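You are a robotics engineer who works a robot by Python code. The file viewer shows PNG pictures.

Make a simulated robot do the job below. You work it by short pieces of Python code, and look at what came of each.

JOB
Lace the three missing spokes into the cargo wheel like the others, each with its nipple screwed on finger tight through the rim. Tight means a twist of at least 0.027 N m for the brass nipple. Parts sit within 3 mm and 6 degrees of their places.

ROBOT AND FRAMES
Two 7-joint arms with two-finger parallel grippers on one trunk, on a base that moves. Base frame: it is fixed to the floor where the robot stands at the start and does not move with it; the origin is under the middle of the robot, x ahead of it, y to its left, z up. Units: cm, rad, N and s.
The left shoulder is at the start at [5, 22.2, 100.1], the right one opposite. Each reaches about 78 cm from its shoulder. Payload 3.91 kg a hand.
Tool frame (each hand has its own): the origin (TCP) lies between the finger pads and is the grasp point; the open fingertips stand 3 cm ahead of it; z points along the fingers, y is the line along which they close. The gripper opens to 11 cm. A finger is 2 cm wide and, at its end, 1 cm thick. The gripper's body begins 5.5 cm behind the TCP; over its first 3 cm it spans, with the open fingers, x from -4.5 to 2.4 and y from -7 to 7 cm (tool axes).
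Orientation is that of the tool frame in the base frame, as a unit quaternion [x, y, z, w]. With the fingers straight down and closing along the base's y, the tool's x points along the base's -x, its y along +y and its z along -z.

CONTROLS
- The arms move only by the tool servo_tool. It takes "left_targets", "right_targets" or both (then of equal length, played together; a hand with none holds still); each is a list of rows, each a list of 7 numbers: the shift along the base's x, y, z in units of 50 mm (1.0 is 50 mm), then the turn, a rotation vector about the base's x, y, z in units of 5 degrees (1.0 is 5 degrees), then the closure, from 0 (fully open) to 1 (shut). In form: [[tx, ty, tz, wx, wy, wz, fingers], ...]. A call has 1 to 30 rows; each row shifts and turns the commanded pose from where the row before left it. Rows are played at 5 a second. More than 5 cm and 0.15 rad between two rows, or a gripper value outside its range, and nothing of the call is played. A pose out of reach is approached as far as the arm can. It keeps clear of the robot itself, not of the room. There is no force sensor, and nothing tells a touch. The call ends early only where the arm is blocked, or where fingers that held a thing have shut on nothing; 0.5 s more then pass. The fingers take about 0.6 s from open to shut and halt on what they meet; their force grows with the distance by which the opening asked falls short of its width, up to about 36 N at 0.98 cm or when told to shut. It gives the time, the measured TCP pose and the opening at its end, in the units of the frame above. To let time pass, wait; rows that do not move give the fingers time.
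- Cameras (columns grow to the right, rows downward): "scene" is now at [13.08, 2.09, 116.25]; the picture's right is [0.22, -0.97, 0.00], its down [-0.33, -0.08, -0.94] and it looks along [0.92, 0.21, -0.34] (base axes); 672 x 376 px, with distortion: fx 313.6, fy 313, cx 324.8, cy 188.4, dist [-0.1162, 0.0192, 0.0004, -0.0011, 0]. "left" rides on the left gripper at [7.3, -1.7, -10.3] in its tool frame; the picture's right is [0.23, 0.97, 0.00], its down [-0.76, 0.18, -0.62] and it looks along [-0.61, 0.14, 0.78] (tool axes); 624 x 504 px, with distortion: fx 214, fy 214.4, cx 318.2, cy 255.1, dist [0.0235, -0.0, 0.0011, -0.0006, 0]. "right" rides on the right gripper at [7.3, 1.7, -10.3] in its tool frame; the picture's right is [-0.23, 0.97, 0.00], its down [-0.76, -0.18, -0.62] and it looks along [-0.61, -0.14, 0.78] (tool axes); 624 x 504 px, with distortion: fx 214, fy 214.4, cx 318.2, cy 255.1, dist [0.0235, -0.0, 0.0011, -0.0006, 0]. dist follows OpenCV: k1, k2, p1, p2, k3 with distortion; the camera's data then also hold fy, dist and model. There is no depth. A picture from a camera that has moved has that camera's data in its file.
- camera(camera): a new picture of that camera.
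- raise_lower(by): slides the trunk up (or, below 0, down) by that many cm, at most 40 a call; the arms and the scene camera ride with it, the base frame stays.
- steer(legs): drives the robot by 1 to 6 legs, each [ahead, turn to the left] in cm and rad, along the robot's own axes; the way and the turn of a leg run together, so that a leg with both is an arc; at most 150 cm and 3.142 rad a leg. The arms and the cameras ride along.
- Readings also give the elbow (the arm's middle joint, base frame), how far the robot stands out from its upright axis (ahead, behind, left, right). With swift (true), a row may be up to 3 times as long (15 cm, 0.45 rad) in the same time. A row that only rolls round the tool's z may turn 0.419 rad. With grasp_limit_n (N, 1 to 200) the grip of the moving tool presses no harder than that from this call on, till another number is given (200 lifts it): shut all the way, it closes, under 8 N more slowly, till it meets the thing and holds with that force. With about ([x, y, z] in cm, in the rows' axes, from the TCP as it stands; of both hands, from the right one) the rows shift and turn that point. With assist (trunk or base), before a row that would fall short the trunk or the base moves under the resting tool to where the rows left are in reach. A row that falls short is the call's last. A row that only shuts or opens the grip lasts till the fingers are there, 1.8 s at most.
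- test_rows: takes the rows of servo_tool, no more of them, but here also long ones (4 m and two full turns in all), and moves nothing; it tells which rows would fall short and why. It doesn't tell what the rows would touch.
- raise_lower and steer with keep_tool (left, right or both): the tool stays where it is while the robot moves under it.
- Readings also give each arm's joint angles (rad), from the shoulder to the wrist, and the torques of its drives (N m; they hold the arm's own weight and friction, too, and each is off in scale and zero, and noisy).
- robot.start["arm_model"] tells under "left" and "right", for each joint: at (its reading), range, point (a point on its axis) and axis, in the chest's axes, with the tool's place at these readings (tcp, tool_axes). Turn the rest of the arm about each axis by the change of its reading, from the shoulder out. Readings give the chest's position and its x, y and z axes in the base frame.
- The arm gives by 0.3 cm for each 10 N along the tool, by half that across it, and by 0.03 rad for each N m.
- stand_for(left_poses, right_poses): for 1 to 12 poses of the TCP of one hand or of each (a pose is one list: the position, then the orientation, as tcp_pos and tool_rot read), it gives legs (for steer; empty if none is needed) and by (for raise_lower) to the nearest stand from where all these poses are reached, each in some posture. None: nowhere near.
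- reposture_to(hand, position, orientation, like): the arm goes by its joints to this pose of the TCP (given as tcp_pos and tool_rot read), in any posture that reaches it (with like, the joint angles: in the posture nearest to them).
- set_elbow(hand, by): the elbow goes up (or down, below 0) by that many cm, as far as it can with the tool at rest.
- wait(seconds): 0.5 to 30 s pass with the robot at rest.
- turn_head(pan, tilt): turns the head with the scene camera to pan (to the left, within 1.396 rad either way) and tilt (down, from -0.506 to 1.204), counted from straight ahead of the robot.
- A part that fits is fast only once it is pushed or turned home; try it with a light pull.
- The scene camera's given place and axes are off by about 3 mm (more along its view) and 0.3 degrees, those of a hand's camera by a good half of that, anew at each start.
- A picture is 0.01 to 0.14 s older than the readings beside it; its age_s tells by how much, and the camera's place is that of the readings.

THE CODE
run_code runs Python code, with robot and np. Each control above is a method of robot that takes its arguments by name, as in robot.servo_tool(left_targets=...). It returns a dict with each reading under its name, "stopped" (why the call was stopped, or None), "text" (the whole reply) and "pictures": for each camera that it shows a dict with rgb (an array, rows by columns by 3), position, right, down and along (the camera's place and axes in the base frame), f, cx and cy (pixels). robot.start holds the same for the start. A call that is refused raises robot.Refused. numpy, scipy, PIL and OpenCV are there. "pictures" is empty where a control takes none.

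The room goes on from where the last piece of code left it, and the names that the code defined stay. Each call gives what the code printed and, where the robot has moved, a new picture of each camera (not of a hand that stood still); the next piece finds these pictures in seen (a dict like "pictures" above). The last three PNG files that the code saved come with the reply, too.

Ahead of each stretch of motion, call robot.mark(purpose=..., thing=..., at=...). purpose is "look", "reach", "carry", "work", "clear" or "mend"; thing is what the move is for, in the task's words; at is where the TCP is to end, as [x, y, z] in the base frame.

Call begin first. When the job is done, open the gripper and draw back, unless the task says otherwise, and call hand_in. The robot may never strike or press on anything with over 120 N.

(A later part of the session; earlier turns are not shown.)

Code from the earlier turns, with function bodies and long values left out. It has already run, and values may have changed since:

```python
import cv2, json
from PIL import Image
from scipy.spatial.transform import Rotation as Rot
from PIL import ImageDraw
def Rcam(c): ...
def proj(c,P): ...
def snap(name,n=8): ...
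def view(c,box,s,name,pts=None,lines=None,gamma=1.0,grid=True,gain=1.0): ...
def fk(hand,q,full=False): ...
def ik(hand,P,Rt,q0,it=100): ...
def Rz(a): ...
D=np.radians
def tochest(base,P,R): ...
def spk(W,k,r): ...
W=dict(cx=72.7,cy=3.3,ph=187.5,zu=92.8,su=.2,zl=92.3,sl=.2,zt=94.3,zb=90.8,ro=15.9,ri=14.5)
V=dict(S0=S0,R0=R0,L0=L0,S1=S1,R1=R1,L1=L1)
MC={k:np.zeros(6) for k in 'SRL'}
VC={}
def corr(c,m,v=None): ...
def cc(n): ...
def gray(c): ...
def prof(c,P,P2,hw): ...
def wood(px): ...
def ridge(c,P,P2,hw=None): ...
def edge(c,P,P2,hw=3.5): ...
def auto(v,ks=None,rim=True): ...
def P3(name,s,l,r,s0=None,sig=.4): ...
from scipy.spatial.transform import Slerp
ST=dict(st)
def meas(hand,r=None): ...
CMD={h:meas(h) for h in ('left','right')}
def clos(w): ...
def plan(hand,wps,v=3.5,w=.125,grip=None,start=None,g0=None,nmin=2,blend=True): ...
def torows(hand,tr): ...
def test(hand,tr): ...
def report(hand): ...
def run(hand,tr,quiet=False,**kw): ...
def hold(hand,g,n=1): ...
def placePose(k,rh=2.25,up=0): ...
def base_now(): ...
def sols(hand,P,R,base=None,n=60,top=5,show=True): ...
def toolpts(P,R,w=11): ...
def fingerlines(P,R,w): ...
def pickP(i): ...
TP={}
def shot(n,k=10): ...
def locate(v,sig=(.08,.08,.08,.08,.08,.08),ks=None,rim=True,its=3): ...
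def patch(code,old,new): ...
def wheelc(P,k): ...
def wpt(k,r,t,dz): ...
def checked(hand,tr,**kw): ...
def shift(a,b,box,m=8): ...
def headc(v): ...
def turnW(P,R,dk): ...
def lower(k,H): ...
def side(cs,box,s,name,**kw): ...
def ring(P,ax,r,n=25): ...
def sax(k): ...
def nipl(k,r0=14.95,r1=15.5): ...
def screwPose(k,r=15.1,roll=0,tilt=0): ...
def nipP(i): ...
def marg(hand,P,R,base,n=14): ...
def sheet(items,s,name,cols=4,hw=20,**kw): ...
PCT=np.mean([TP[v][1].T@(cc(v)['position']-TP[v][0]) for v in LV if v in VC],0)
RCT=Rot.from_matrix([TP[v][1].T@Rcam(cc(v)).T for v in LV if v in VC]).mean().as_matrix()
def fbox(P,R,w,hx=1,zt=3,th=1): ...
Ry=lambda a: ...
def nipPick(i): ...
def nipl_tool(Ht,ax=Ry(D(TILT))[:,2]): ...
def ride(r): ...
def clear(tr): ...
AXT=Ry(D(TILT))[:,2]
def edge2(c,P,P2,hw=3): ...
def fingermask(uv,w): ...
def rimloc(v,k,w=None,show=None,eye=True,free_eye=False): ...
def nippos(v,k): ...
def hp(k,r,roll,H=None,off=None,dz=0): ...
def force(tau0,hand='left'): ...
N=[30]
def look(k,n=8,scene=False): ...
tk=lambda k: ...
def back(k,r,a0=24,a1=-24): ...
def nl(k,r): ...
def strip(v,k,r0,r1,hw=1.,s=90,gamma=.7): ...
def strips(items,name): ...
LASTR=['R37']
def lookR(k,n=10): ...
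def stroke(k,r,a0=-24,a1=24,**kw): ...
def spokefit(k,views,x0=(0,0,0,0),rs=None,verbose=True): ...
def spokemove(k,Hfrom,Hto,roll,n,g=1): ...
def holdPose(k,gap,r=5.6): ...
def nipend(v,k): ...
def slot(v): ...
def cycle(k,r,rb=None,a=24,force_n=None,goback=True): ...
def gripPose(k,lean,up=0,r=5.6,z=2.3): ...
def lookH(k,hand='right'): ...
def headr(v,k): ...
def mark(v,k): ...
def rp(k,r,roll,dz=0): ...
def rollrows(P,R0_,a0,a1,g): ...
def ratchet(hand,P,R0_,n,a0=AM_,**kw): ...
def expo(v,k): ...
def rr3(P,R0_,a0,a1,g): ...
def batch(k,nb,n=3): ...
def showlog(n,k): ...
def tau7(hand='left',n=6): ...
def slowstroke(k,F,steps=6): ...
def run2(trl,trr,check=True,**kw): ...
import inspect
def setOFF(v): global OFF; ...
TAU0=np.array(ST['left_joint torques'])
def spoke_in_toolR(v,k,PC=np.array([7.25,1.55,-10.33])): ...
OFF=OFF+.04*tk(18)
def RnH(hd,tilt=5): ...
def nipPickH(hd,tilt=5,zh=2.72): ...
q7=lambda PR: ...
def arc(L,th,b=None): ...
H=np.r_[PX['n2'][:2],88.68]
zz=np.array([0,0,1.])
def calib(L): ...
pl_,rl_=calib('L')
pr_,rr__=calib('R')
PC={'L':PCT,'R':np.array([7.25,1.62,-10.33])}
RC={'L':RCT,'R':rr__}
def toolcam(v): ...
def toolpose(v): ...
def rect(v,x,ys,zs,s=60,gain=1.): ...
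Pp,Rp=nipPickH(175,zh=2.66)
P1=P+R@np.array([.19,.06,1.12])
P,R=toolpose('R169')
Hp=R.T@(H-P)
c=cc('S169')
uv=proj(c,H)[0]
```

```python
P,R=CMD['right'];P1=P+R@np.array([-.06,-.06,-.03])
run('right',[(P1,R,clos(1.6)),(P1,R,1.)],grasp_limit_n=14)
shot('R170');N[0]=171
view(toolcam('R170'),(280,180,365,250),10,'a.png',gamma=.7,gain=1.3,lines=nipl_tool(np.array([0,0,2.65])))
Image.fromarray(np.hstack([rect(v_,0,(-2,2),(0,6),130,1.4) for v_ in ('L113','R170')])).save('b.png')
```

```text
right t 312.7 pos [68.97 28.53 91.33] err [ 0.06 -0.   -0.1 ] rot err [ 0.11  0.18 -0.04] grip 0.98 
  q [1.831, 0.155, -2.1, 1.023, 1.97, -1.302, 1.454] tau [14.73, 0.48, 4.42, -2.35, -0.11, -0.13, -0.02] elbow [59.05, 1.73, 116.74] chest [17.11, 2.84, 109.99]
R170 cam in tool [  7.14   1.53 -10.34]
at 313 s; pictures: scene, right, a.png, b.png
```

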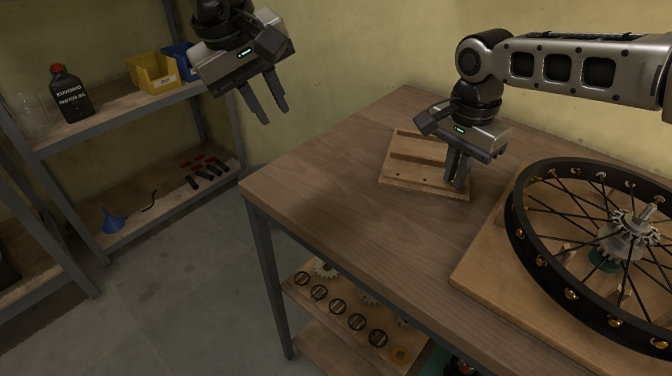

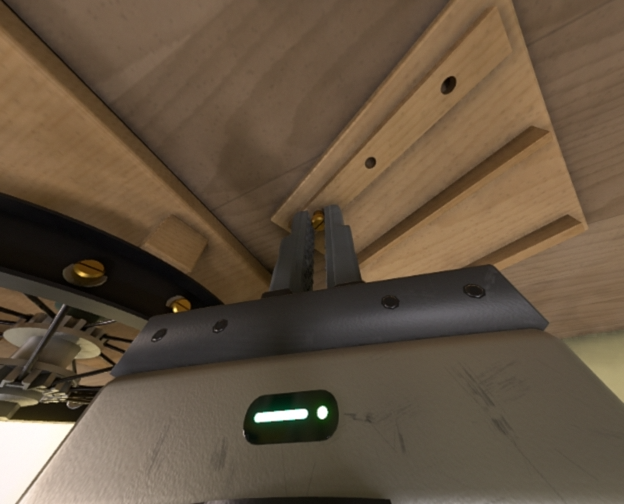

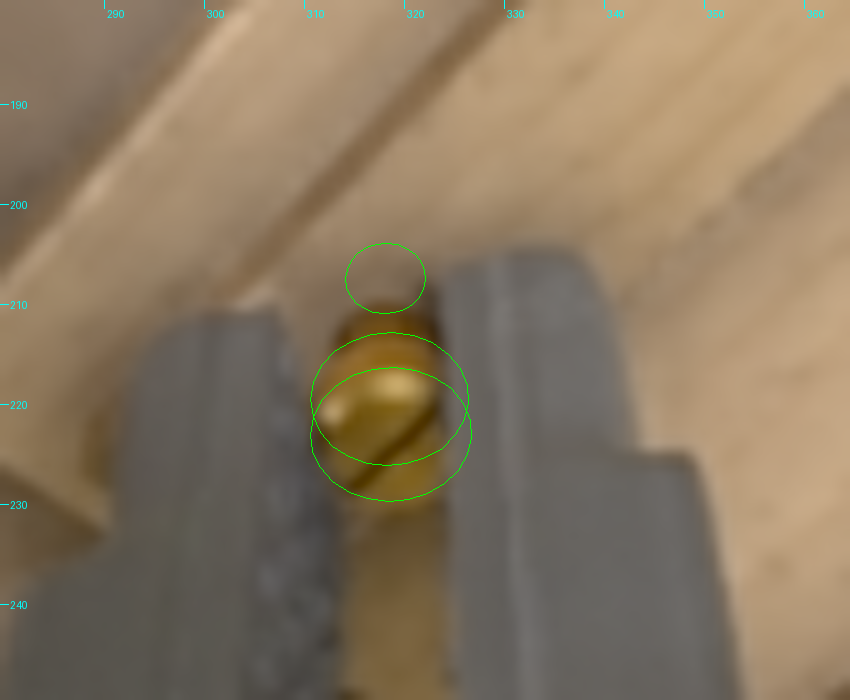

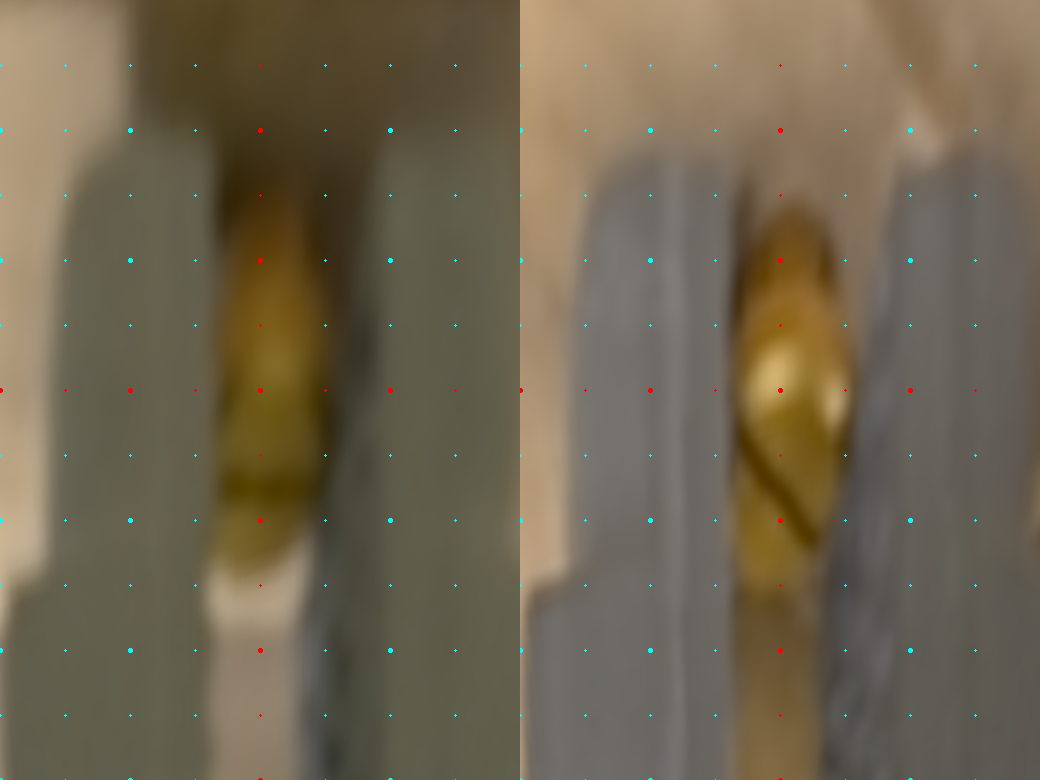

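```python
PC['R']=np.array([7.26,1.62,-10.28])
B1=base_now();B2=(8.0,-.1,0.,B1[3])
def b2to1(P,R):
    p,r_=tochest(B2,P,R);return Rz(B1[2])@p+[B1[0],B1[1],B1[3]],Rz(B1[2])@r_
sols('right',*screwPose(2,15.1,0,5),B2,n=30,top=8)
P1,R1=CMD['right']
Pe,Re=screwPose(2,19.5,0,5);Pe1,Re1=b2to1(Pe+[0,0,10],Re);print(Pe1)
up=[(P1+[0,0,z],R1,1.) for z in (.4,1.2,3,5.5)]
sr=Slerp([0,1],Rot.from_matrix([R1,Re1]));print(np.degrees(Rot.from_matrix(R1.T@Re1).magnitude()))
TR={}
for nm,rv in [('0',[0,0,0]),('x+',[20,0,0]),('x-',[-20,0,0]),('y+',[0,20,0]),('y-',[0,-20,0])]:
    t_=up+plan('right',[(P1+[-.5,-.5,8],sr(.08).as_matrix()),((P1+Pe1)/2+[0,0,4.5],sr(.55).as_matrix()@Rot.from_rotvec(D(np.array(rv))).as_matrix()),(Pe1,Re1)],w=.14,start=up[-1][:2]);TR[nm]=t_
    t2=t_+plan('right',[b2to1(*screwPose(2,15.1,0,5))],start=t_[-1][:2])+[(*b2to1(*screwPose(2,15.1,a,5)),1.) for a in (-24,24)]
    r=robot.test_rows(right_targets=torows('right',t2))
    q=np.array(ST['right_joint angles']);m6=9
    for P_,R_,_ in t2[:-2]:
        q,e=ik('right',*tochest(B1,P_,R_),q);m6=min(m6,abs(q[5]))
    print(nm,len(t_),r['text'][:150],q.round(2),round(m6,2),clear(t_).min(0))
```

```text
0.59 [ 0.48  0.77 -0.83  1.92 -0.4  -0.07 -1.88] [ 24.56 -41.97  90.76]
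0.59 [ 0.65  0.85 -1.06  1.92 -1.14 -0.18 -1.04] [ 26.38 -43.59  93.92]
0.59 [ 0.18  0.38 -0.32  1.92 -1.88  0.44 -0.74] [ 19.97 -32.88  82.98]
0.59 [ 0.34  0.65 -0.63  1.92 -2.1   0.14 -0.3 ] [ 22.73 -39.49  87.63]
0.09 [ 0.15 -0.31  0.21  1.92  1.06 -1.11  2.  ] [ 19.08 -13.57  82.13]
0.02 [ 0.16 -0.38  0.27  1.92  1.03 -1.17  1.96] [ 19.45 -11.74  82.86]
0.02 [ 1.79  0.63 -2.55  1.92 -1.11 -1.01 -0.38] [ 37.47 -38.96 113.69]
0.02 [ 0.16 -0.38  0.27  1.92  1.03 -1.17  1.96] [ 19.45 -11.74  82.86]

[ 62.64  20.72 102.35]
128.29584908966683
0 22 every row is in reach [ 0.96  0.92 -1.45  1.92  1.88  0.38  2.38] 0.03 [1.15 5.79 1.56]
x+ 22 every row is in reach [ 0.56  0.82 -0.94  1.92  2.19  0.12  1.86] 0.06 [1.15 5.79 1.56]
x- 22 every row is in reach [ 0.31  0.61 -0.57  1.92  1.16 -0.19  2.69] 0.14 [1.15 5.79 1.56]
y+ 22 every row is in reach [ 0.5   0.78 -0.86  1.92  2.55  0.08  1.46] 0.02 [1.15 5.79 1.56]
y- 22 every row is in reach [ 1.72  0.7  -2.45  1.92  2.    0.93  2.72] 0.05 [1.15 5.79 1.56]
at 313 s; pictures: scene
```

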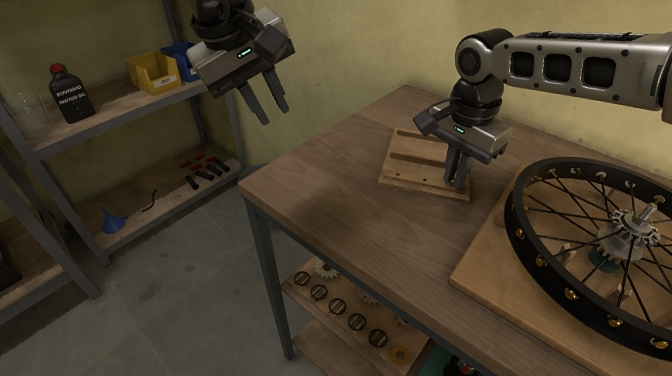

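```python
def swivel_ik(hand,base,P,R,q,ez):
    # keep the elbow near a height while tracking the pose
    pc,rc=tochest(base,P,R);q,e=ik(hand,pc,rc,q)
    for i in range(6):
        p,Rr,pts,axs=fk(hand,q,True);J=np.vstack([np.cross(axs,p-pts).T/20,axs.T]);n=np.linalg.svd(J)[2][-1]
        g=np.cross(axs[:3],pts[3]-pts[:3])[:,2]@n[:3];st=np.clip((ez-base[3]-pts[3][2])*g/(g*g+4),-.15,.15);q,e=ik(hand,pc,rc,q+st*n)
    return q
for f_,rv in [(.55,[-20,0,0]),(.55,[-30,0,0]),(.55,[-40,0,0]),(.7,[-30,0,0]),(.7,[-40,0,0]),(.6,[-28,15,0]),(.6,[-28,-15,0])]:
    t_=up+plan('right',[(P1+[-.5,-.5,8],sr(.08).as_matrix()),(.25*P1+.75*Pe1+[0,0,2],sr(f_).as_matrix()@Rot.from_rotvec(D(np.array(rv))).as_matrix()),(Pe1,Re1)],w=.14,start=up[-1][:2]);TR[(f_,*rv)]=t_
    t2=t_+plan('right',[b2to1(*screwPose(2,15.1,0,5))],start=t_[-1][:2])+[(*b2to1(*screwPose(2,15.1,a,5)),1.) for a in (-24,24)]
    r=robot.test_rows(right_targets=torows('right',t2))
    q=np.array(ST['right_joint angles']);qq=q.copy();m6=m7=9
    for P_,R_,_ in t2[:-2]:
        q,e=ik('right',*tochest(B1,P_,R_),q);m6=min(m6,abs(q[5]))
        qq=swivel_ik('right',B1,P_,R_,qq,108+.45*((P_-19*R_[:,2])[2]-91));m7=min(m7,abs(qq[5]))
    print(f_,rv,len(t_),r['text'][:100],q.round(2),round(m6,2),'|',qq.round(2),round(m7,2))
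```

```text
0.55 [-20, 0, 0] 22 every row is in reach [ 0.31  0.61 -0.57  1.92  1.16 -0.19  2.69] 0.19 | [ 0.37  0.68 -0.67  1.92  0.93 -0.12  2.98] 0.12
0.55 [-30, 0, 0] 23 every row is in reach [ 0.31  0.61 -0.57  1.92  1.16 -0.19  2.69] 0.19 | [ 0.37  0.68 -0.67  1.92  0.93 -0.12  2.98] 0.12
Traceback (most recent call last):
  File "code117", line 12, in <module>
    r=robot.test_rows(right_targets=torows('right',t2))
Refused: the rows must be a list of 1 to 30 entries
at 313 s; pictures: scene
```

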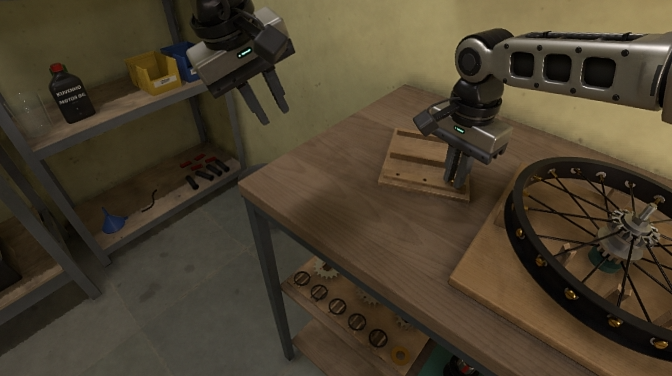

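```python
q0,_=ik('right',*tochest(B1,P1+[0,0,8],R1),np.array(ST['right_joint angles']))
q1,e=ik('right',*tochest(B1,Pe1,Re1),np.array([1.2,1.0,-1.6,2.0,1.95,.3,2.2]));print(q0,q1,e)
wps=[]
for f_ in np.linspace(0,1,7):
    p,r_=fk('right',q0+(q1-q0)*f_);P_=Rz(B1[2])@p+[B1[0],B1[1],B1[3]];print(P_.round(1),end='')
    wps.append(((P1+[0,0,8])*(1-f_)+Pe1*f_+[0,0,1.2*np.sin(np.pi*f_)],Rz(B1[2])@r_))
wps[-1]=(Pe1,Re1)
t_=up+plan('right',wps,w=.13,start=up[-1][:2])
t2=t_[3:]+plan('right',[b2to1(*screwPose(2,15.1,0,5))],start=t_[-1][:2])+[(*b2to1(*screwPose(2,15.1,a,5)),1.) for a in (-24,24,-24)]
print(len(t_),robot.test_rows(right_targets=torows('right',t2))['text'],clear(t_).T.round(1))
q=np.array(ST['right_joint angles'])
for P_,R_,_ in t2:
    q,e=ik('right',*tochest(B1,P_,R_),q);print(q.round(2))
```

```text
[ 1.96  0.15 -2.05  0.98  2.03 -1.45  1.41] [ 1.29  1.15 -1.59  2.2   2.28  0.37  2.19] 1.0841698045998894e-05
[68.9 28.5 99.4][66.7 30.  94.4][64.1 30.9 92.4][62.1 30.6 93. ][61.4 28.9 95.5][61.8 25.6 98.9][ 62.6  20.7 102.3]24 every row is in reach [[ 1.2  2.   3.8  6.3  7.9  8.8  9.4  9.9 10.4 11.  11.5 12.  12.3 12.6 12.9 13.2 13.5 13.4 12.9 12.5 12.1 11.7 11.  10.4]
 [ 5.8  6.   6.8  8.5  9.8 10.4 10.6 10.8 11.  11.2 11.4 11.7 11.9 12.2 12.5 12.7 12.3 11.8 11.3 10.9 10.5 10.1  9.4  8.8]
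 [ 3.7  4.3  5.9  6.9  6.9  6.9  7.   7.   7.   7.1  7.3  7.2  6.7  6.2  5.8  5.5  5.1  4.6  4.1  3.7  3.3  2.9  2.2  1.6]]
[ 1.92  0.16 -2.06  1.    2.01 -1.4   1.43]
[ 1.94  0.15 -2.05  0.99  2.03 -1.44  1.42]
[ 1.96  0.21 -2.02  1.04  2.05 -1.41  1.44]
[ 1.97  0.3  -1.99  1.12  2.09 -1.34  1.48]
[ 1.96  0.39 -1.95  1.21  2.12 -1.27  1.51]
[ 1.95  0.47 -1.92  1.28  2.16 -1.2   1.55]
[ 1.93  0.55 -1.89  1.35  2.19 -1.12  1.59]
[ 1.91  0.62 -1.87  1.42  2.22 -1.04  1.62]
[ 1.89  0.69 -1.85  1.49  2.25 -0.96  1.66]
[ 1.86  0.76 -1.83  1.55  2.29 -0.87  1.69]
[ 1.83  0.83 -1.81  1.62  2.32 -0.77  1.72]
[ 1.8   0.89 -1.79  1.69  2.35 -0.67  1.76]
[ 1.76  0.94 -1.78  1.75  2.38 -0.57  1.78]
[ 1.71  0.99 -1.76  1.82  2.42 -0.46  1.8 ]
[ 1.66  1.04 -1.74  1.88  2.46 -0.34  1.81]
[ 1.59  1.08 -1.7   1.95  2.5  -0.23  1.81]
[ 1.49  1.11 -1.63  2.01  2.55 -0.11  1.79]
[ 1.35  1.13 -1.52  2.07  2.59  0.    1.78]
[ 1.17  1.14 -1.38  2.12  2.59  0.11  1.79]
[ 1.04  1.13 -1.27  2.17  2.55  0.21  1.83]
[ 0.97  1.13 -1.23  2.2   2.53  0.28  1.86]
[ 0.92  1.09 -1.2   2.16  2.47  0.27  1.88]
[ 0.84  1.03 -1.16  2.11  2.38  0.25  1.9 ]
[ 0.74  0.95 -1.1   2.03  2.26  0.22  1.93]
[ 0.65  0.88 -1.04  1.97  2.16  0.18  1.96]
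[ 0.59  0.83 -0.99  1.92  2.09  0.15  1.98]
[ 0.73  0.87 -1.18  1.94  2.02  0.3   1.7 ]
[ 0.5   0.78 -0.85  1.9   2.11  0.02  2.32]
[ 0.75  0.88 -1.21  1.94  2.01  0.31  1.72]
at 313 s; pictures: scene
```

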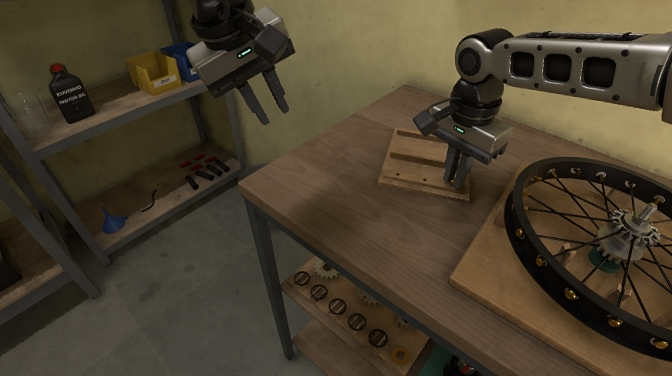

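```python
wps=[(P_+[0,0,1.5*f_],R_) for (P_,R_),f_ in zip(wps,np.linspace(0,1,7))]
t_=up+plan('right',wps,w=.13,start=up[-1][:2]);print(clear(t_)[-1])
robot.mark(purpose='carry',thing='third nipple',at=screwPose(2,15.1,0,5)[0].tolist())
checked('right',t_)
assert ST['right_grip_width']>.85
shot('R171');N[0]=172
r=robot.steer(legs=[[-9.6,-ST['robot x, y, heading'][2]]]);ride(r);report('right');report('left')
shot('R172');shot('L172');V['S172']=snap('scene',8);N[0]=173
side([toolcam('R170'),toolcam('R172')],(290,190,345,240),12,'a.png',gamma=.7,gain=1.3,lines=nipl_tool(np.array([0,0,2.67])))
```

```text
[11.86 10.26  3.06]
right t 318.1 pos [ 62.72  20.7  103.81] err [ 0.08 -0.02 -0.04] rot err [ 0.08 -0.01 -0.08] grip 0.98 
  q [1.237, 1.152, -1.48, 2.206, 2.428, 0.333, 2.054] tau [8.41, 1.74, 6.14, 1.74, -0.34, 0.22, -0.01] elbow [59.84, -26.34, 105.45] chest [17.12, 2.85, 110.03]
R171 cam in tool [  7.22   1.83 -10.43]
None [7.92, -0.06, -0.011] [8.22, -0.01, 110.07]
right t 320.4 pos [ 55.68 -12.03 103.91] err [0. 0. 0.] rot err [0. 0. 0.] grip 0.98 
  q [1.237, 1.152, -1.48, 2.206, 2.429, 0.332, 2.051] tau [8.62, 2.09, 6.14, 1.69, -0.39, 0.33, -0.04] elbow [25.9, -48.92, 105.71] chest [8.22, -0.01, 110.07]
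left t 320.4 pos [ 57.51  19.34 104.04] err [0. 0. 0.] rot err [0. 0. 0.] grip 2.17 
  q [2.292, 0.82, -2.128, 1.808, -1.276, 1.134, -1.527] tau [10.87, -2.73, 5.53, -2.66, -0.12, -0.37, 0.04] elbow [30.63, 42.32, 123.58] chest [8.22, -0.01, 110.07]
R172 cam in tool [  7.16   1.85 -10.28]
L172 cam in tool [  7.23  -1.42 -10.3 ]
at 320 s; pictures: scene, right, left, a.png
```

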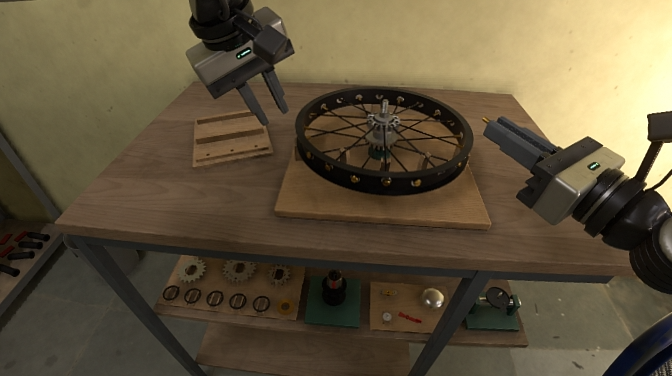

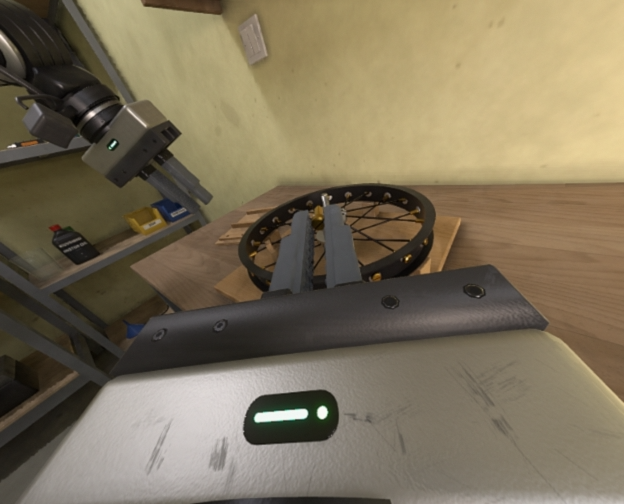

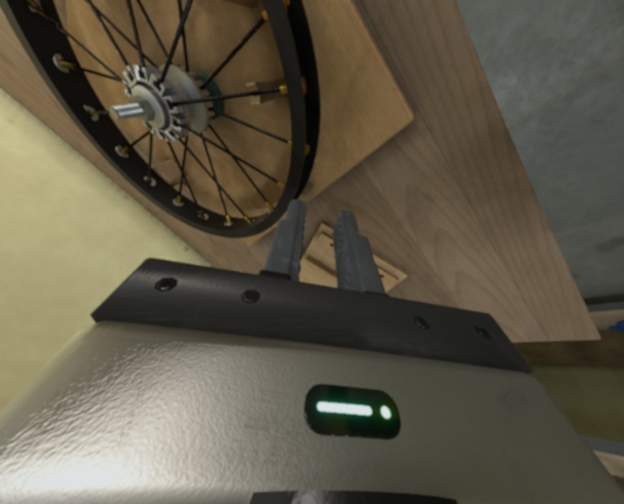

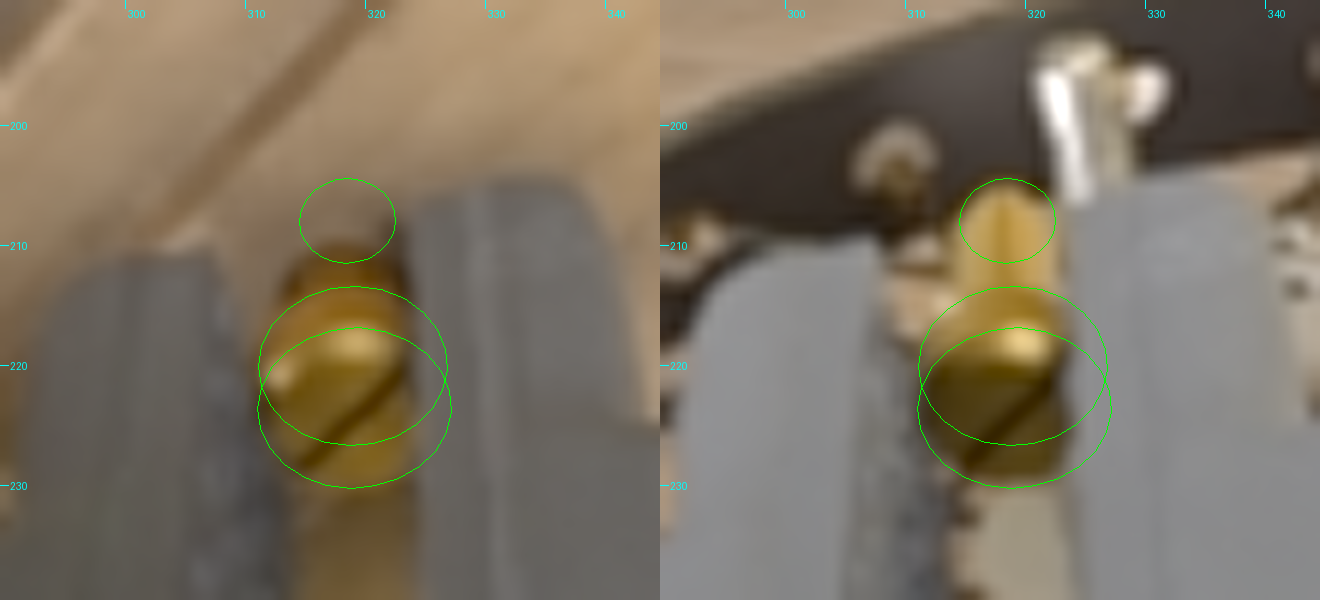

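```python
HN={'L':'left','R':'right'}
_fm=fingermask
def fingermask2(uv,w,L):
    if L=='L': return _fm(uv,w)
    tc_=toolcam('R172');m=np.zeros((504,624),np.uint8)
    for s in (-1,1):
        q=[[x,s*(w/2+t),z] for x in (-1.15,1.15) for t,z in ((-.15,3.2),(1.25,3.2),(1.8,.8),(1.9,-5),(-.15,-5))]
        cv2.fillConvexPoly(m,cv2.convexHull(proj(tc_,q).astype(np.int32)),1)
    cv2.fillPoly(m,[np.array([[146,312],[497,260],[624,410],[624,504],[0,504],[0,480]])],1)
    uv=np.clip(np.round(uv).astype(int),0,[623,503]);return m[uv[:,1],uv[:,0]]>0
src=inspect.getsource(rimloc).replace("ST['left_grip_width']","ST[HN[v[0]]+'_grip_width']").replace('fingermask(uv,w)','fingermask2(uv,w,v[0])');exec(src)
Ht=np.array([0,-.02,2.68])
trr=plan('right',[(screwPose(2,19.2,0,5)[0]+[0,0,3],screwPose(2,18,0,5)[1]),screwPose(2,18.0,0,5)],v=1.3)
trl=plan('left',[gripPose(2,-20,6.5),gripPose(2,-20,-.05)],v=2.8)
tips=np.array([P+R@(Ht+1.8*AXT) for P,R,_ in trr]);assert np.hypot(tips[:,0]-W['cx'],tips[:,1]-W['cy']).min()>16.3
print(len(trl),len(trr),clear(trr).min(0),[np.round(P+3*R[:,2],1).tolist() for P,R,_ in trl])
run2(trl,trr)
shot('R173');shot('L173');V['S173']=snap('scene',8);N[0]=174
nippos('R173',2);rimloc('R173',2,show=True)
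P,R=meas('right');print('by reading',wheelc(P+R@Ht,2),wheelc(P+R@(Ht+1.75*AXT),2))
locate('L173',its=5,sig=(.3,.3,.3,.2,.2,.2));LASTR[0]='L173'
P,R=toolpose('L173');print('spoke in left tool',((spk(W,2,[4.6,5.6,6.6])-P)@R).round(2).tolist())
view(toolcam('R173'),(275,165,360,245),9,'a.png',gamma=.7,gain=1.5,lines=nipl_tool(Ht))
view(toolcam('L173'),(270,150,370,300),6,'b.png',gamma=.7,lines=[np.array([[x,0,2.25] for x in np.linspace(-3,4,8)])])
strips([('L173',2),('L173',0)],'c.png')
```

```text
11 11 [1.66 3.2  0.6 ] [[59.0, 17.6, 101.2], [59.9, 15.5, 101.0], [60.9, 13.1, 100.8], [61.9, 10.6, 100.7], [62.9, 8.1, 100.5], [63.9, 5.7, 100.3], [64.9, 3.3, 100.1], [65.9, 1.4, 99.2], [66.7, 0.6, 97.4], [67.5, 0.2, 95.4], [68.0, 0.0, 93.9]]
left t 323.1 pos [66.79  0.51 96.72] err [-0.19  0.05  0.02] rot err [-0.06 -0.01 -0.06] grip 2.17 
  q [1.939, 0.154, -2.049, 1.196, -1.272, 1.014, -1.415] tau [15.49, 1.22, 4.79, -2.76, -0.22, -0.4, 0.1] elbow [41.71, 24.69, 119.66] chest [8.21, 0.0, 110.02]
right t 323.1 pos [ 56.59 -10.49  92.32] err [-0.04  0.04 -0.25] rot err [ 0.03 -0.08 -0.3 ] grip 0.98 
  q [0.801, 0.981, -1.321, 1.979, 1.752, 0.346, 2.431] tau [8.68, 3.04, 5.74, 3.59, -0.19, 0.57, -0.07] elbow [25.91, -46.01, 97.59] chest [8.21, 0.0, 110.02]
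R173 cam in tool [  7.19   1.74 -10.42]
L173 cam in tool [  7.2   -1.6  -10.29]
R173 head [18.32 -0.05 -0.2 ] tip [16.59 -0.04 -0.2 ]
R173 180 med 0.17 [-0.15 -0.03  0.08 -0.14 -0.05  0.09] sd [0.03 0.01 0.03 0.03 0.05 0.04] eye [-0.33 -0.39 -0.38 -0.35 -0.33 -0.28 -0.25 -0.35 -0.45 -0.53 -0.56 -0.55 -0.54 -0.59 -0.64 -0.67 -0.7  -0.71 -0.67]
by reading [18.32 -0.07 -0.22] [16.59 -0.06 -0.22]
L173 102 med 0.08 [-0.05 -0.08  0.01  0.05 -0.03  0.02] sd [0.02 0.02 0.01 0.08 0.04 0.05]
spoke in left tool [[-1.17, -0.2, 2.26], [-0.16, -0.2, 2.26], [0.85, -0.2, 2.26]]
at 323 s; pictures: scene, right, left, a.png, b.png, c.png
```

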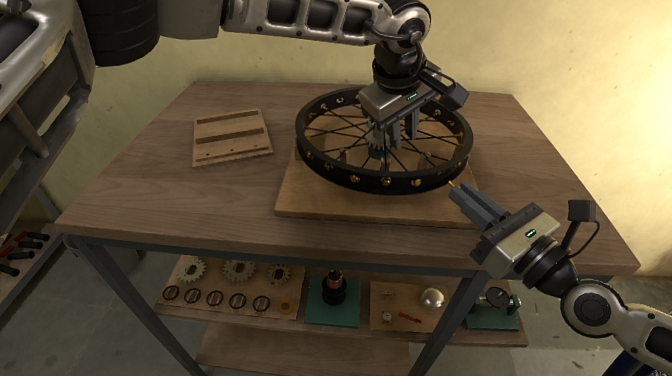

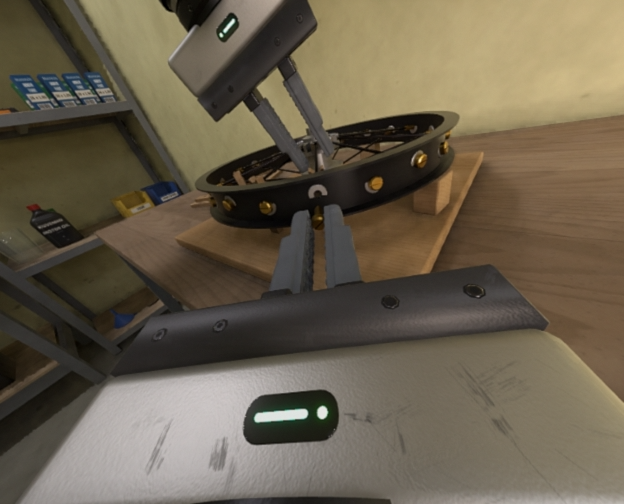

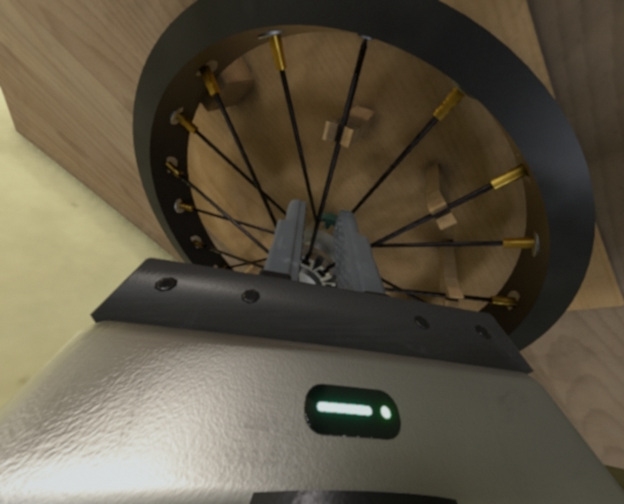

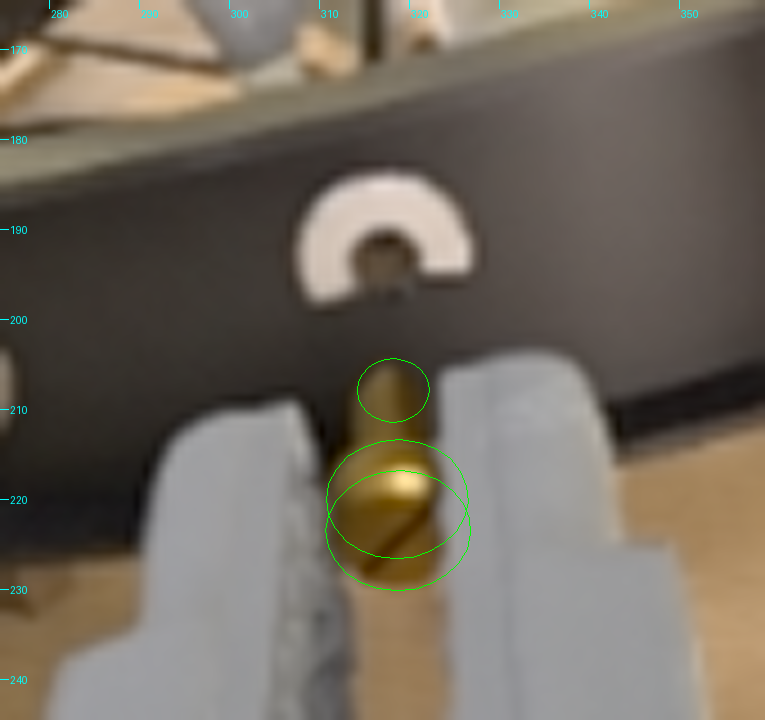

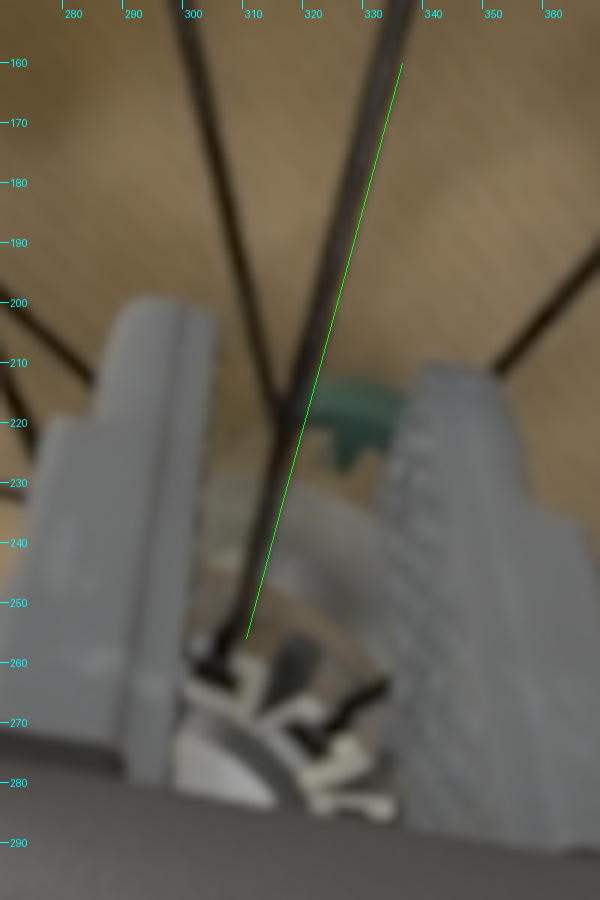

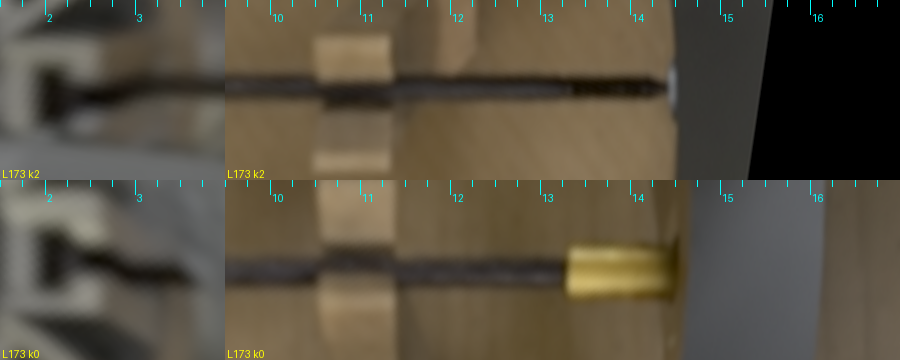

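```python
import io,contextlib
def look2(k,n=8,scene=False):
    v='R%d'%N[0];N[0]+=1;V[v]=snap('right',n);TP[v]=(*meas('right'),CMD['right'])
    if scene: V['S'+v[1:]]=snap('scene',n)
    P,R=rimloc(v,k);e=CMD['right'][0]+CMD['right'][1]@Ht-OFF
    print(v,'grip point',wheelc(P+R@Ht,k),'cmd',wheelc(e,k),'F tool',force(TAU0,'right'),'tau7',ST['right_joint torques'][6],'w',ST['right_grip_width']);return v
def lookL(k,n=10):
    v='L%d'%N[0];N[0]+=1;V[v]=snap('left',n)
    for key in ('position','right','down','along'): V[v][key]=V[LASTR[0]][key]
    VC[v]=VC[LASTR[0]].copy()
    with contextlib.redirect_stdout(io.StringIO()): locate(v,sig=(.3,.3,.3,.3,.3,.3),its=4)
    LASTR[0]=v;P,R=toolpose(v);print(v,'mark,end',[float(x) if x else x for x in expo(v,k)],'spoke in tool',((spk(W,k,5.6)-P)@R)[0]);return v
def setOFF2(v,f=1.):
    global OFF
    P,R=toolpose(v);OFF=OFF*(1-f)+f*(CMD['right'][0]+CMD['right'][1]@Ht-(P+R@Ht));print('OFF',OFF)
setOFF2('R173');OFF=OFF-[0,0,.04]
TAU0=np.array(ST['right_joint torques'])
Pl,Rl=CMD['left']
run2([(Pl+Rl@np.array([0,-.17,0]),Rl,clos(2.2))],[(*hp(2,r,0),1.) for r in (17.9,17.3,16.92)])
v=look2(2,scene=True);nippos(v,2)
vl='L%d'%N[0];N[0]+=1;shot(vl);locate(vl,its=5,sig=(.3,.3,.3,.2,.2,.2));LASTR[0]=vl
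P,R=toolpose(vl);print('spoke in left tool',((spk(W,2,[4.6,5.6,6.6])-P)@R).round(2).tolist())
view(toolcam(v),(275,165,360,245),9,'a.png',gamma=.7,gain=1.5)
s_='S'+v[1:];locate(s_,sig=(.2,.2,.2,.1,.1,.1));P,R=toolpose(v);c=cc(s_);uv=proj(c,P+R@Ht)[0];box=(uv[0]-25,uv[1]-25,uv[0]+25,uv[1]+15)
view(c,box,14,'b.png',gamma=.7,gain=1.4,lines=[P+np.array(l)@R.T for l in nipl_tool(Ht)]+fbox(P,R,.96))
view(toolcam(vl),(270,150,370,300),6,'c.png',gamma=.7,lines=[np.array([[x,0,2.25] for x in np.linspace(-3,4,8)])])
spokefit(2,[vl,'R166','S166'])
```

```text
OFF [ 0.02 -0.03  0.23]
left t 324.1 pos [66.97  0.38 96.75] err [-0.12  0.04 -0.  ] rot err [-0.12 -0.15 -0.06] grip 2.17 
  q [1.936, 0.145, -2.047, 1.182, -1.271, 1.018, -1.421] tau [15.18, 1.64, 4.91, -2.94, -0.18, -0.29, 0.03] elbow [41.52, 24.36, 119.86] chest [8.22, 0.0, 110.02]
right t 324.1 pos [57.67 -9.67 92.69] err [-0.   -0.07 -0.25] rot err [ 0.03 -0.08 -0.3 ] grip 0.98 
  q [0.831, 0.942, -1.321, 1.955, 1.829, 0.33, 2.367] tau [9.34, 2.27, 5.8, 3.04, -0.2, 0.49, -0.07] elbow [27.07, -45.29, 97.66] chest [8.22, 0.0, 110.02]
R174 grip point [16.96 -0.01  0.09] cmd [16.92 -0.    0.  ] F tool [ 0.9  -0.55 -4.79] tau7 -0.07 w 0.98
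R174 head [16.96 -0.01  0.09] tip [15.23  0.    0.09]
L175 cam in tool [  7.19  -1.72 -10.38]
L175 99 med 0.09 [ 0.03 -0.15  0.03 -0.    0.03 -0.08] sd [0.02 0.02 0.01 0.08 0.04 0.06]
spoke in left tool [[-1.18, 0.05, 2.26], [-0.17, 0.05, 2.26], [0.84, 0.05, 2.26]]
S174 152 med 0.1 [-0.01  0.03  0.05  0.05 -0.04  0.  ] sd [0.08 0.06 0.07 0.07 0.07 0.06]
['L175', 'R166', 'S166'] head t,dz [-0.03 -0.03] at nipple end t,dz [-0.02 -0.  ] med 0.08
at 324 s; pictures: scene, right, a.png, b.png, c.png
```

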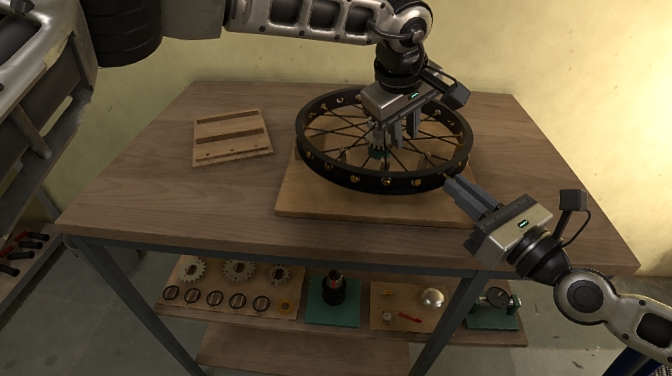

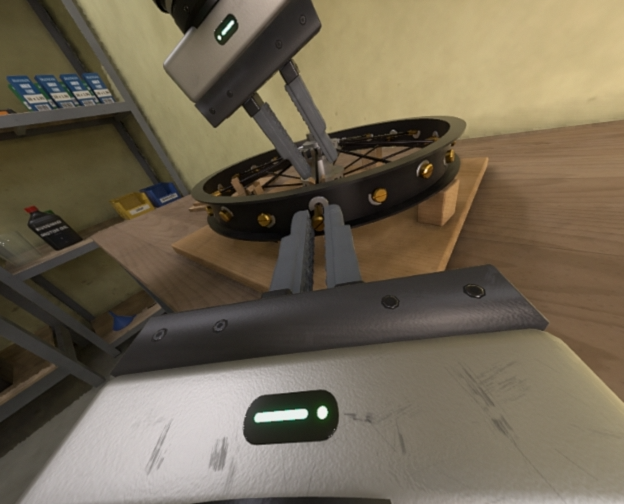

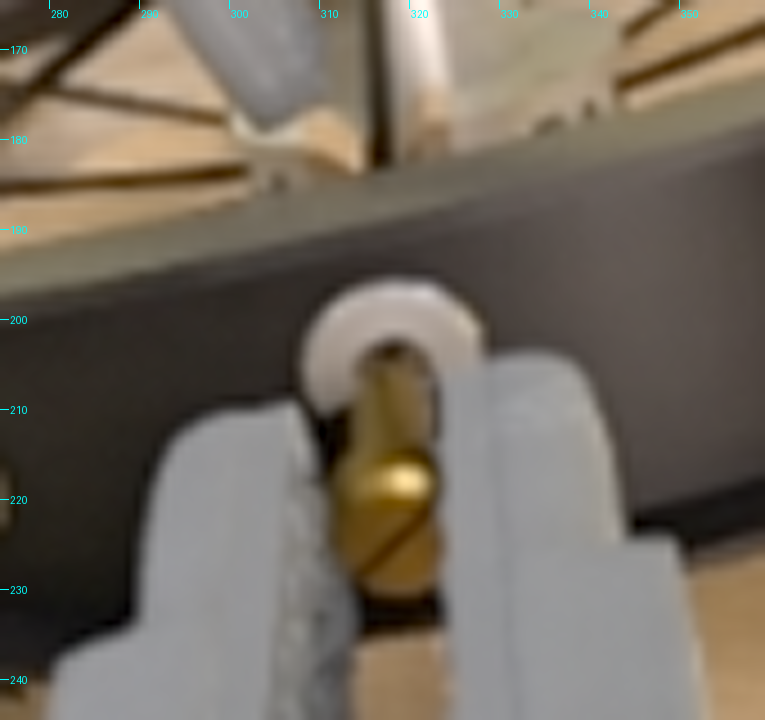

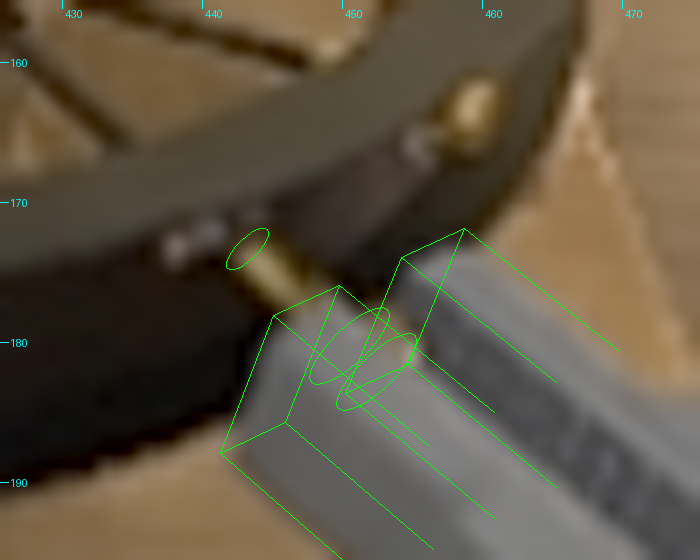

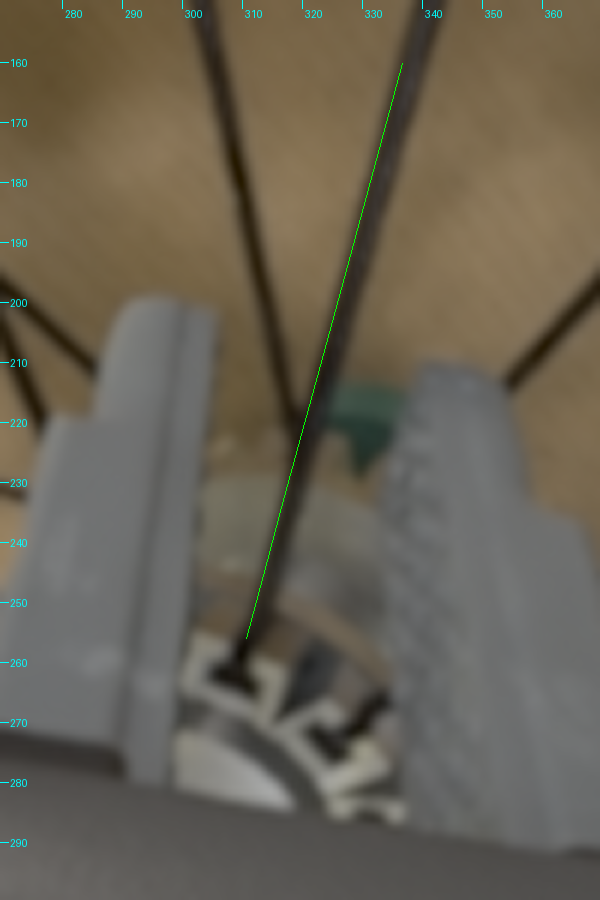

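```python
TAU0=(TAU0+np.array(ST['right_joint torques']))/2
setOFF2(v,.85)
run('right',[(*hp(2,r,0),1.) for r in (16.8,16.65,16.45,16.28)])
v=look2(2);nippos(v,2);l1=lookL(2)
view(toolcam(v),(275,165,360,245),9,'a.png',gamma=.7,gain=1.5)
strips([(vl,2),(l1,2)],'c.png')
```

```text
OFF [ 0.05 -0.01  0.12]
right t 325.2 pos [58.22 -9.08 92.81] err [ 0.06  0.06 -0.16] rot err [-0.04 -0.11 -0.23] grip 0.98 
  q [0.867, 0.922, -1.354, 1.937, 1.857, 0.342, 2.351] tau [9.53, 1.79, 5.82, 3.44, -0.23, 0.54, -0.08] elbow [27.79, -44.88, 97.92] chest [8.22, 0.0, 110.03]
R176 grip point [16.19 -0.02  0.05] cmd [16.28  0.    0.  ] F tool [-0.14  0.29 -2.69] tau7 -0.08 w 0.98
R176 head [16.19 -0.02  0.05] tip [14.45 -0.01  0.05]
L177 mark,end [13.26, 13.238] spoke in tool [-0.15  0.05  2.26]
at 325 s; pictures: scene, right, a.png, c.png
```

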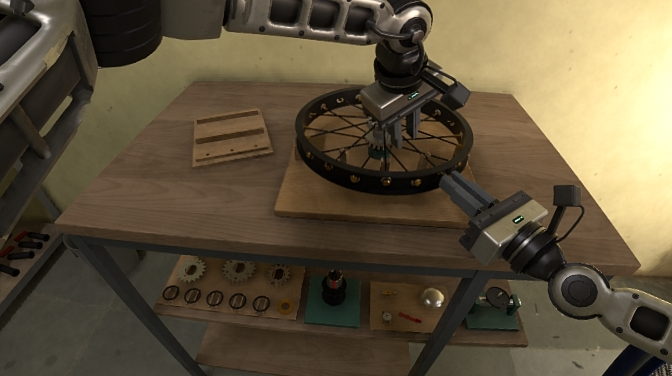

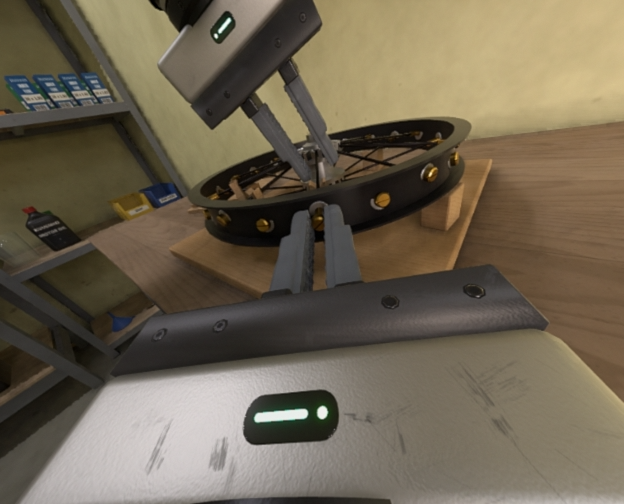

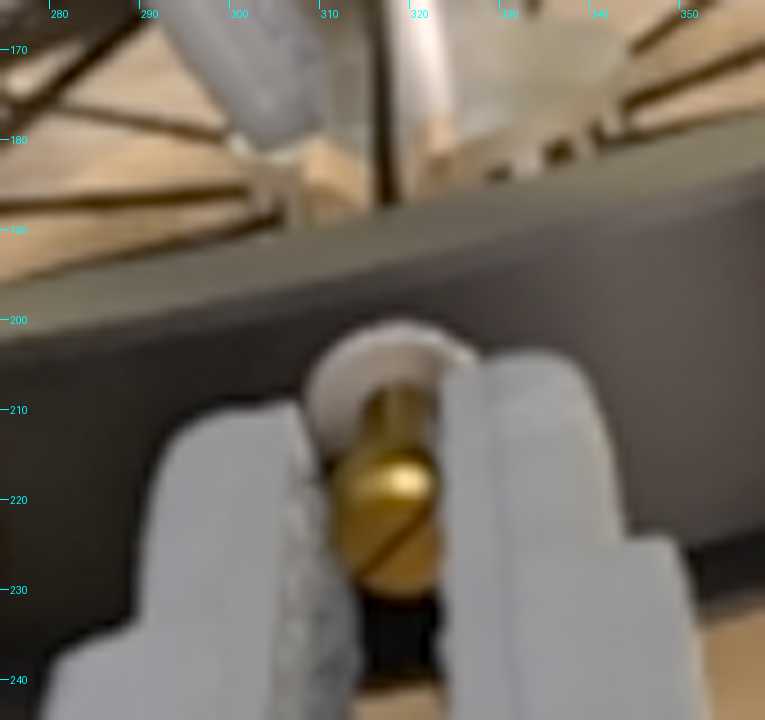

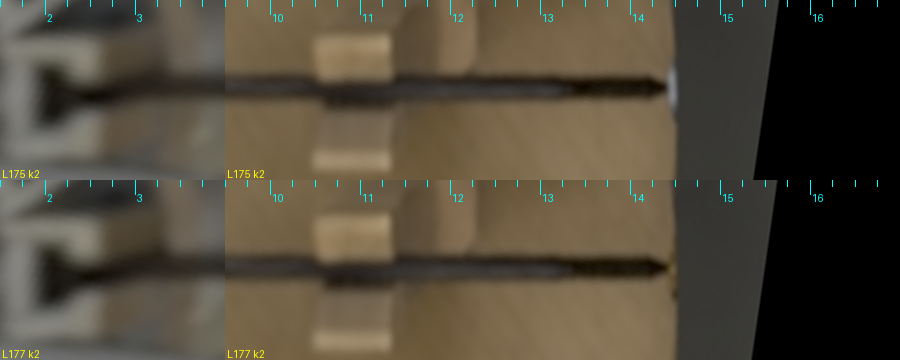

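```python
setOFF2(v,.7)
run('right',[(*hp(2,r,a),1.) for r,a in ((16.1,0),(15.95,-1),(15.8,-4))])
v=look2(2);nippos(v,2);l2=lookL(2)
view(toolcam(v),(275,165,360,245),9,'a.png',gamma=.7,gain=1.5)
strips([(l1,2),(l2,2)],'c.png')
```

```text
OFF [ 0.01 -0.06  0.08]
right t 326.3 pos [58.39 -8.89 92.98] err [-0.07 -0.04 -0.02] rot err [-0.09 -0.11 -0.06] grip 0.98 
  q [0.887, 0.911, -1.372, 1.93, 1.88, 0.349, 2.265] tau [9.1, 1.62, 6.24, 3.09, -0.38, 0.41, 0.01] elbow [28.06, -44.79, 97.92] chest [8.22, 0.0, 110.03]
R178 grip point [15.79  0.01  0.07] cmd [15.8  0.   0. ] F tool [ 0.32  0.22 -3.95] tau7 0.01 w 0.98
R178 head [15.79  0.01  0.07] tip [14.06  0.    0.07]
L179 mark,end [13.31, 13.223] spoke in tool [-0.15  0.05  2.26]
at 326 s; pictures: scene, right, a.png, c.png
```

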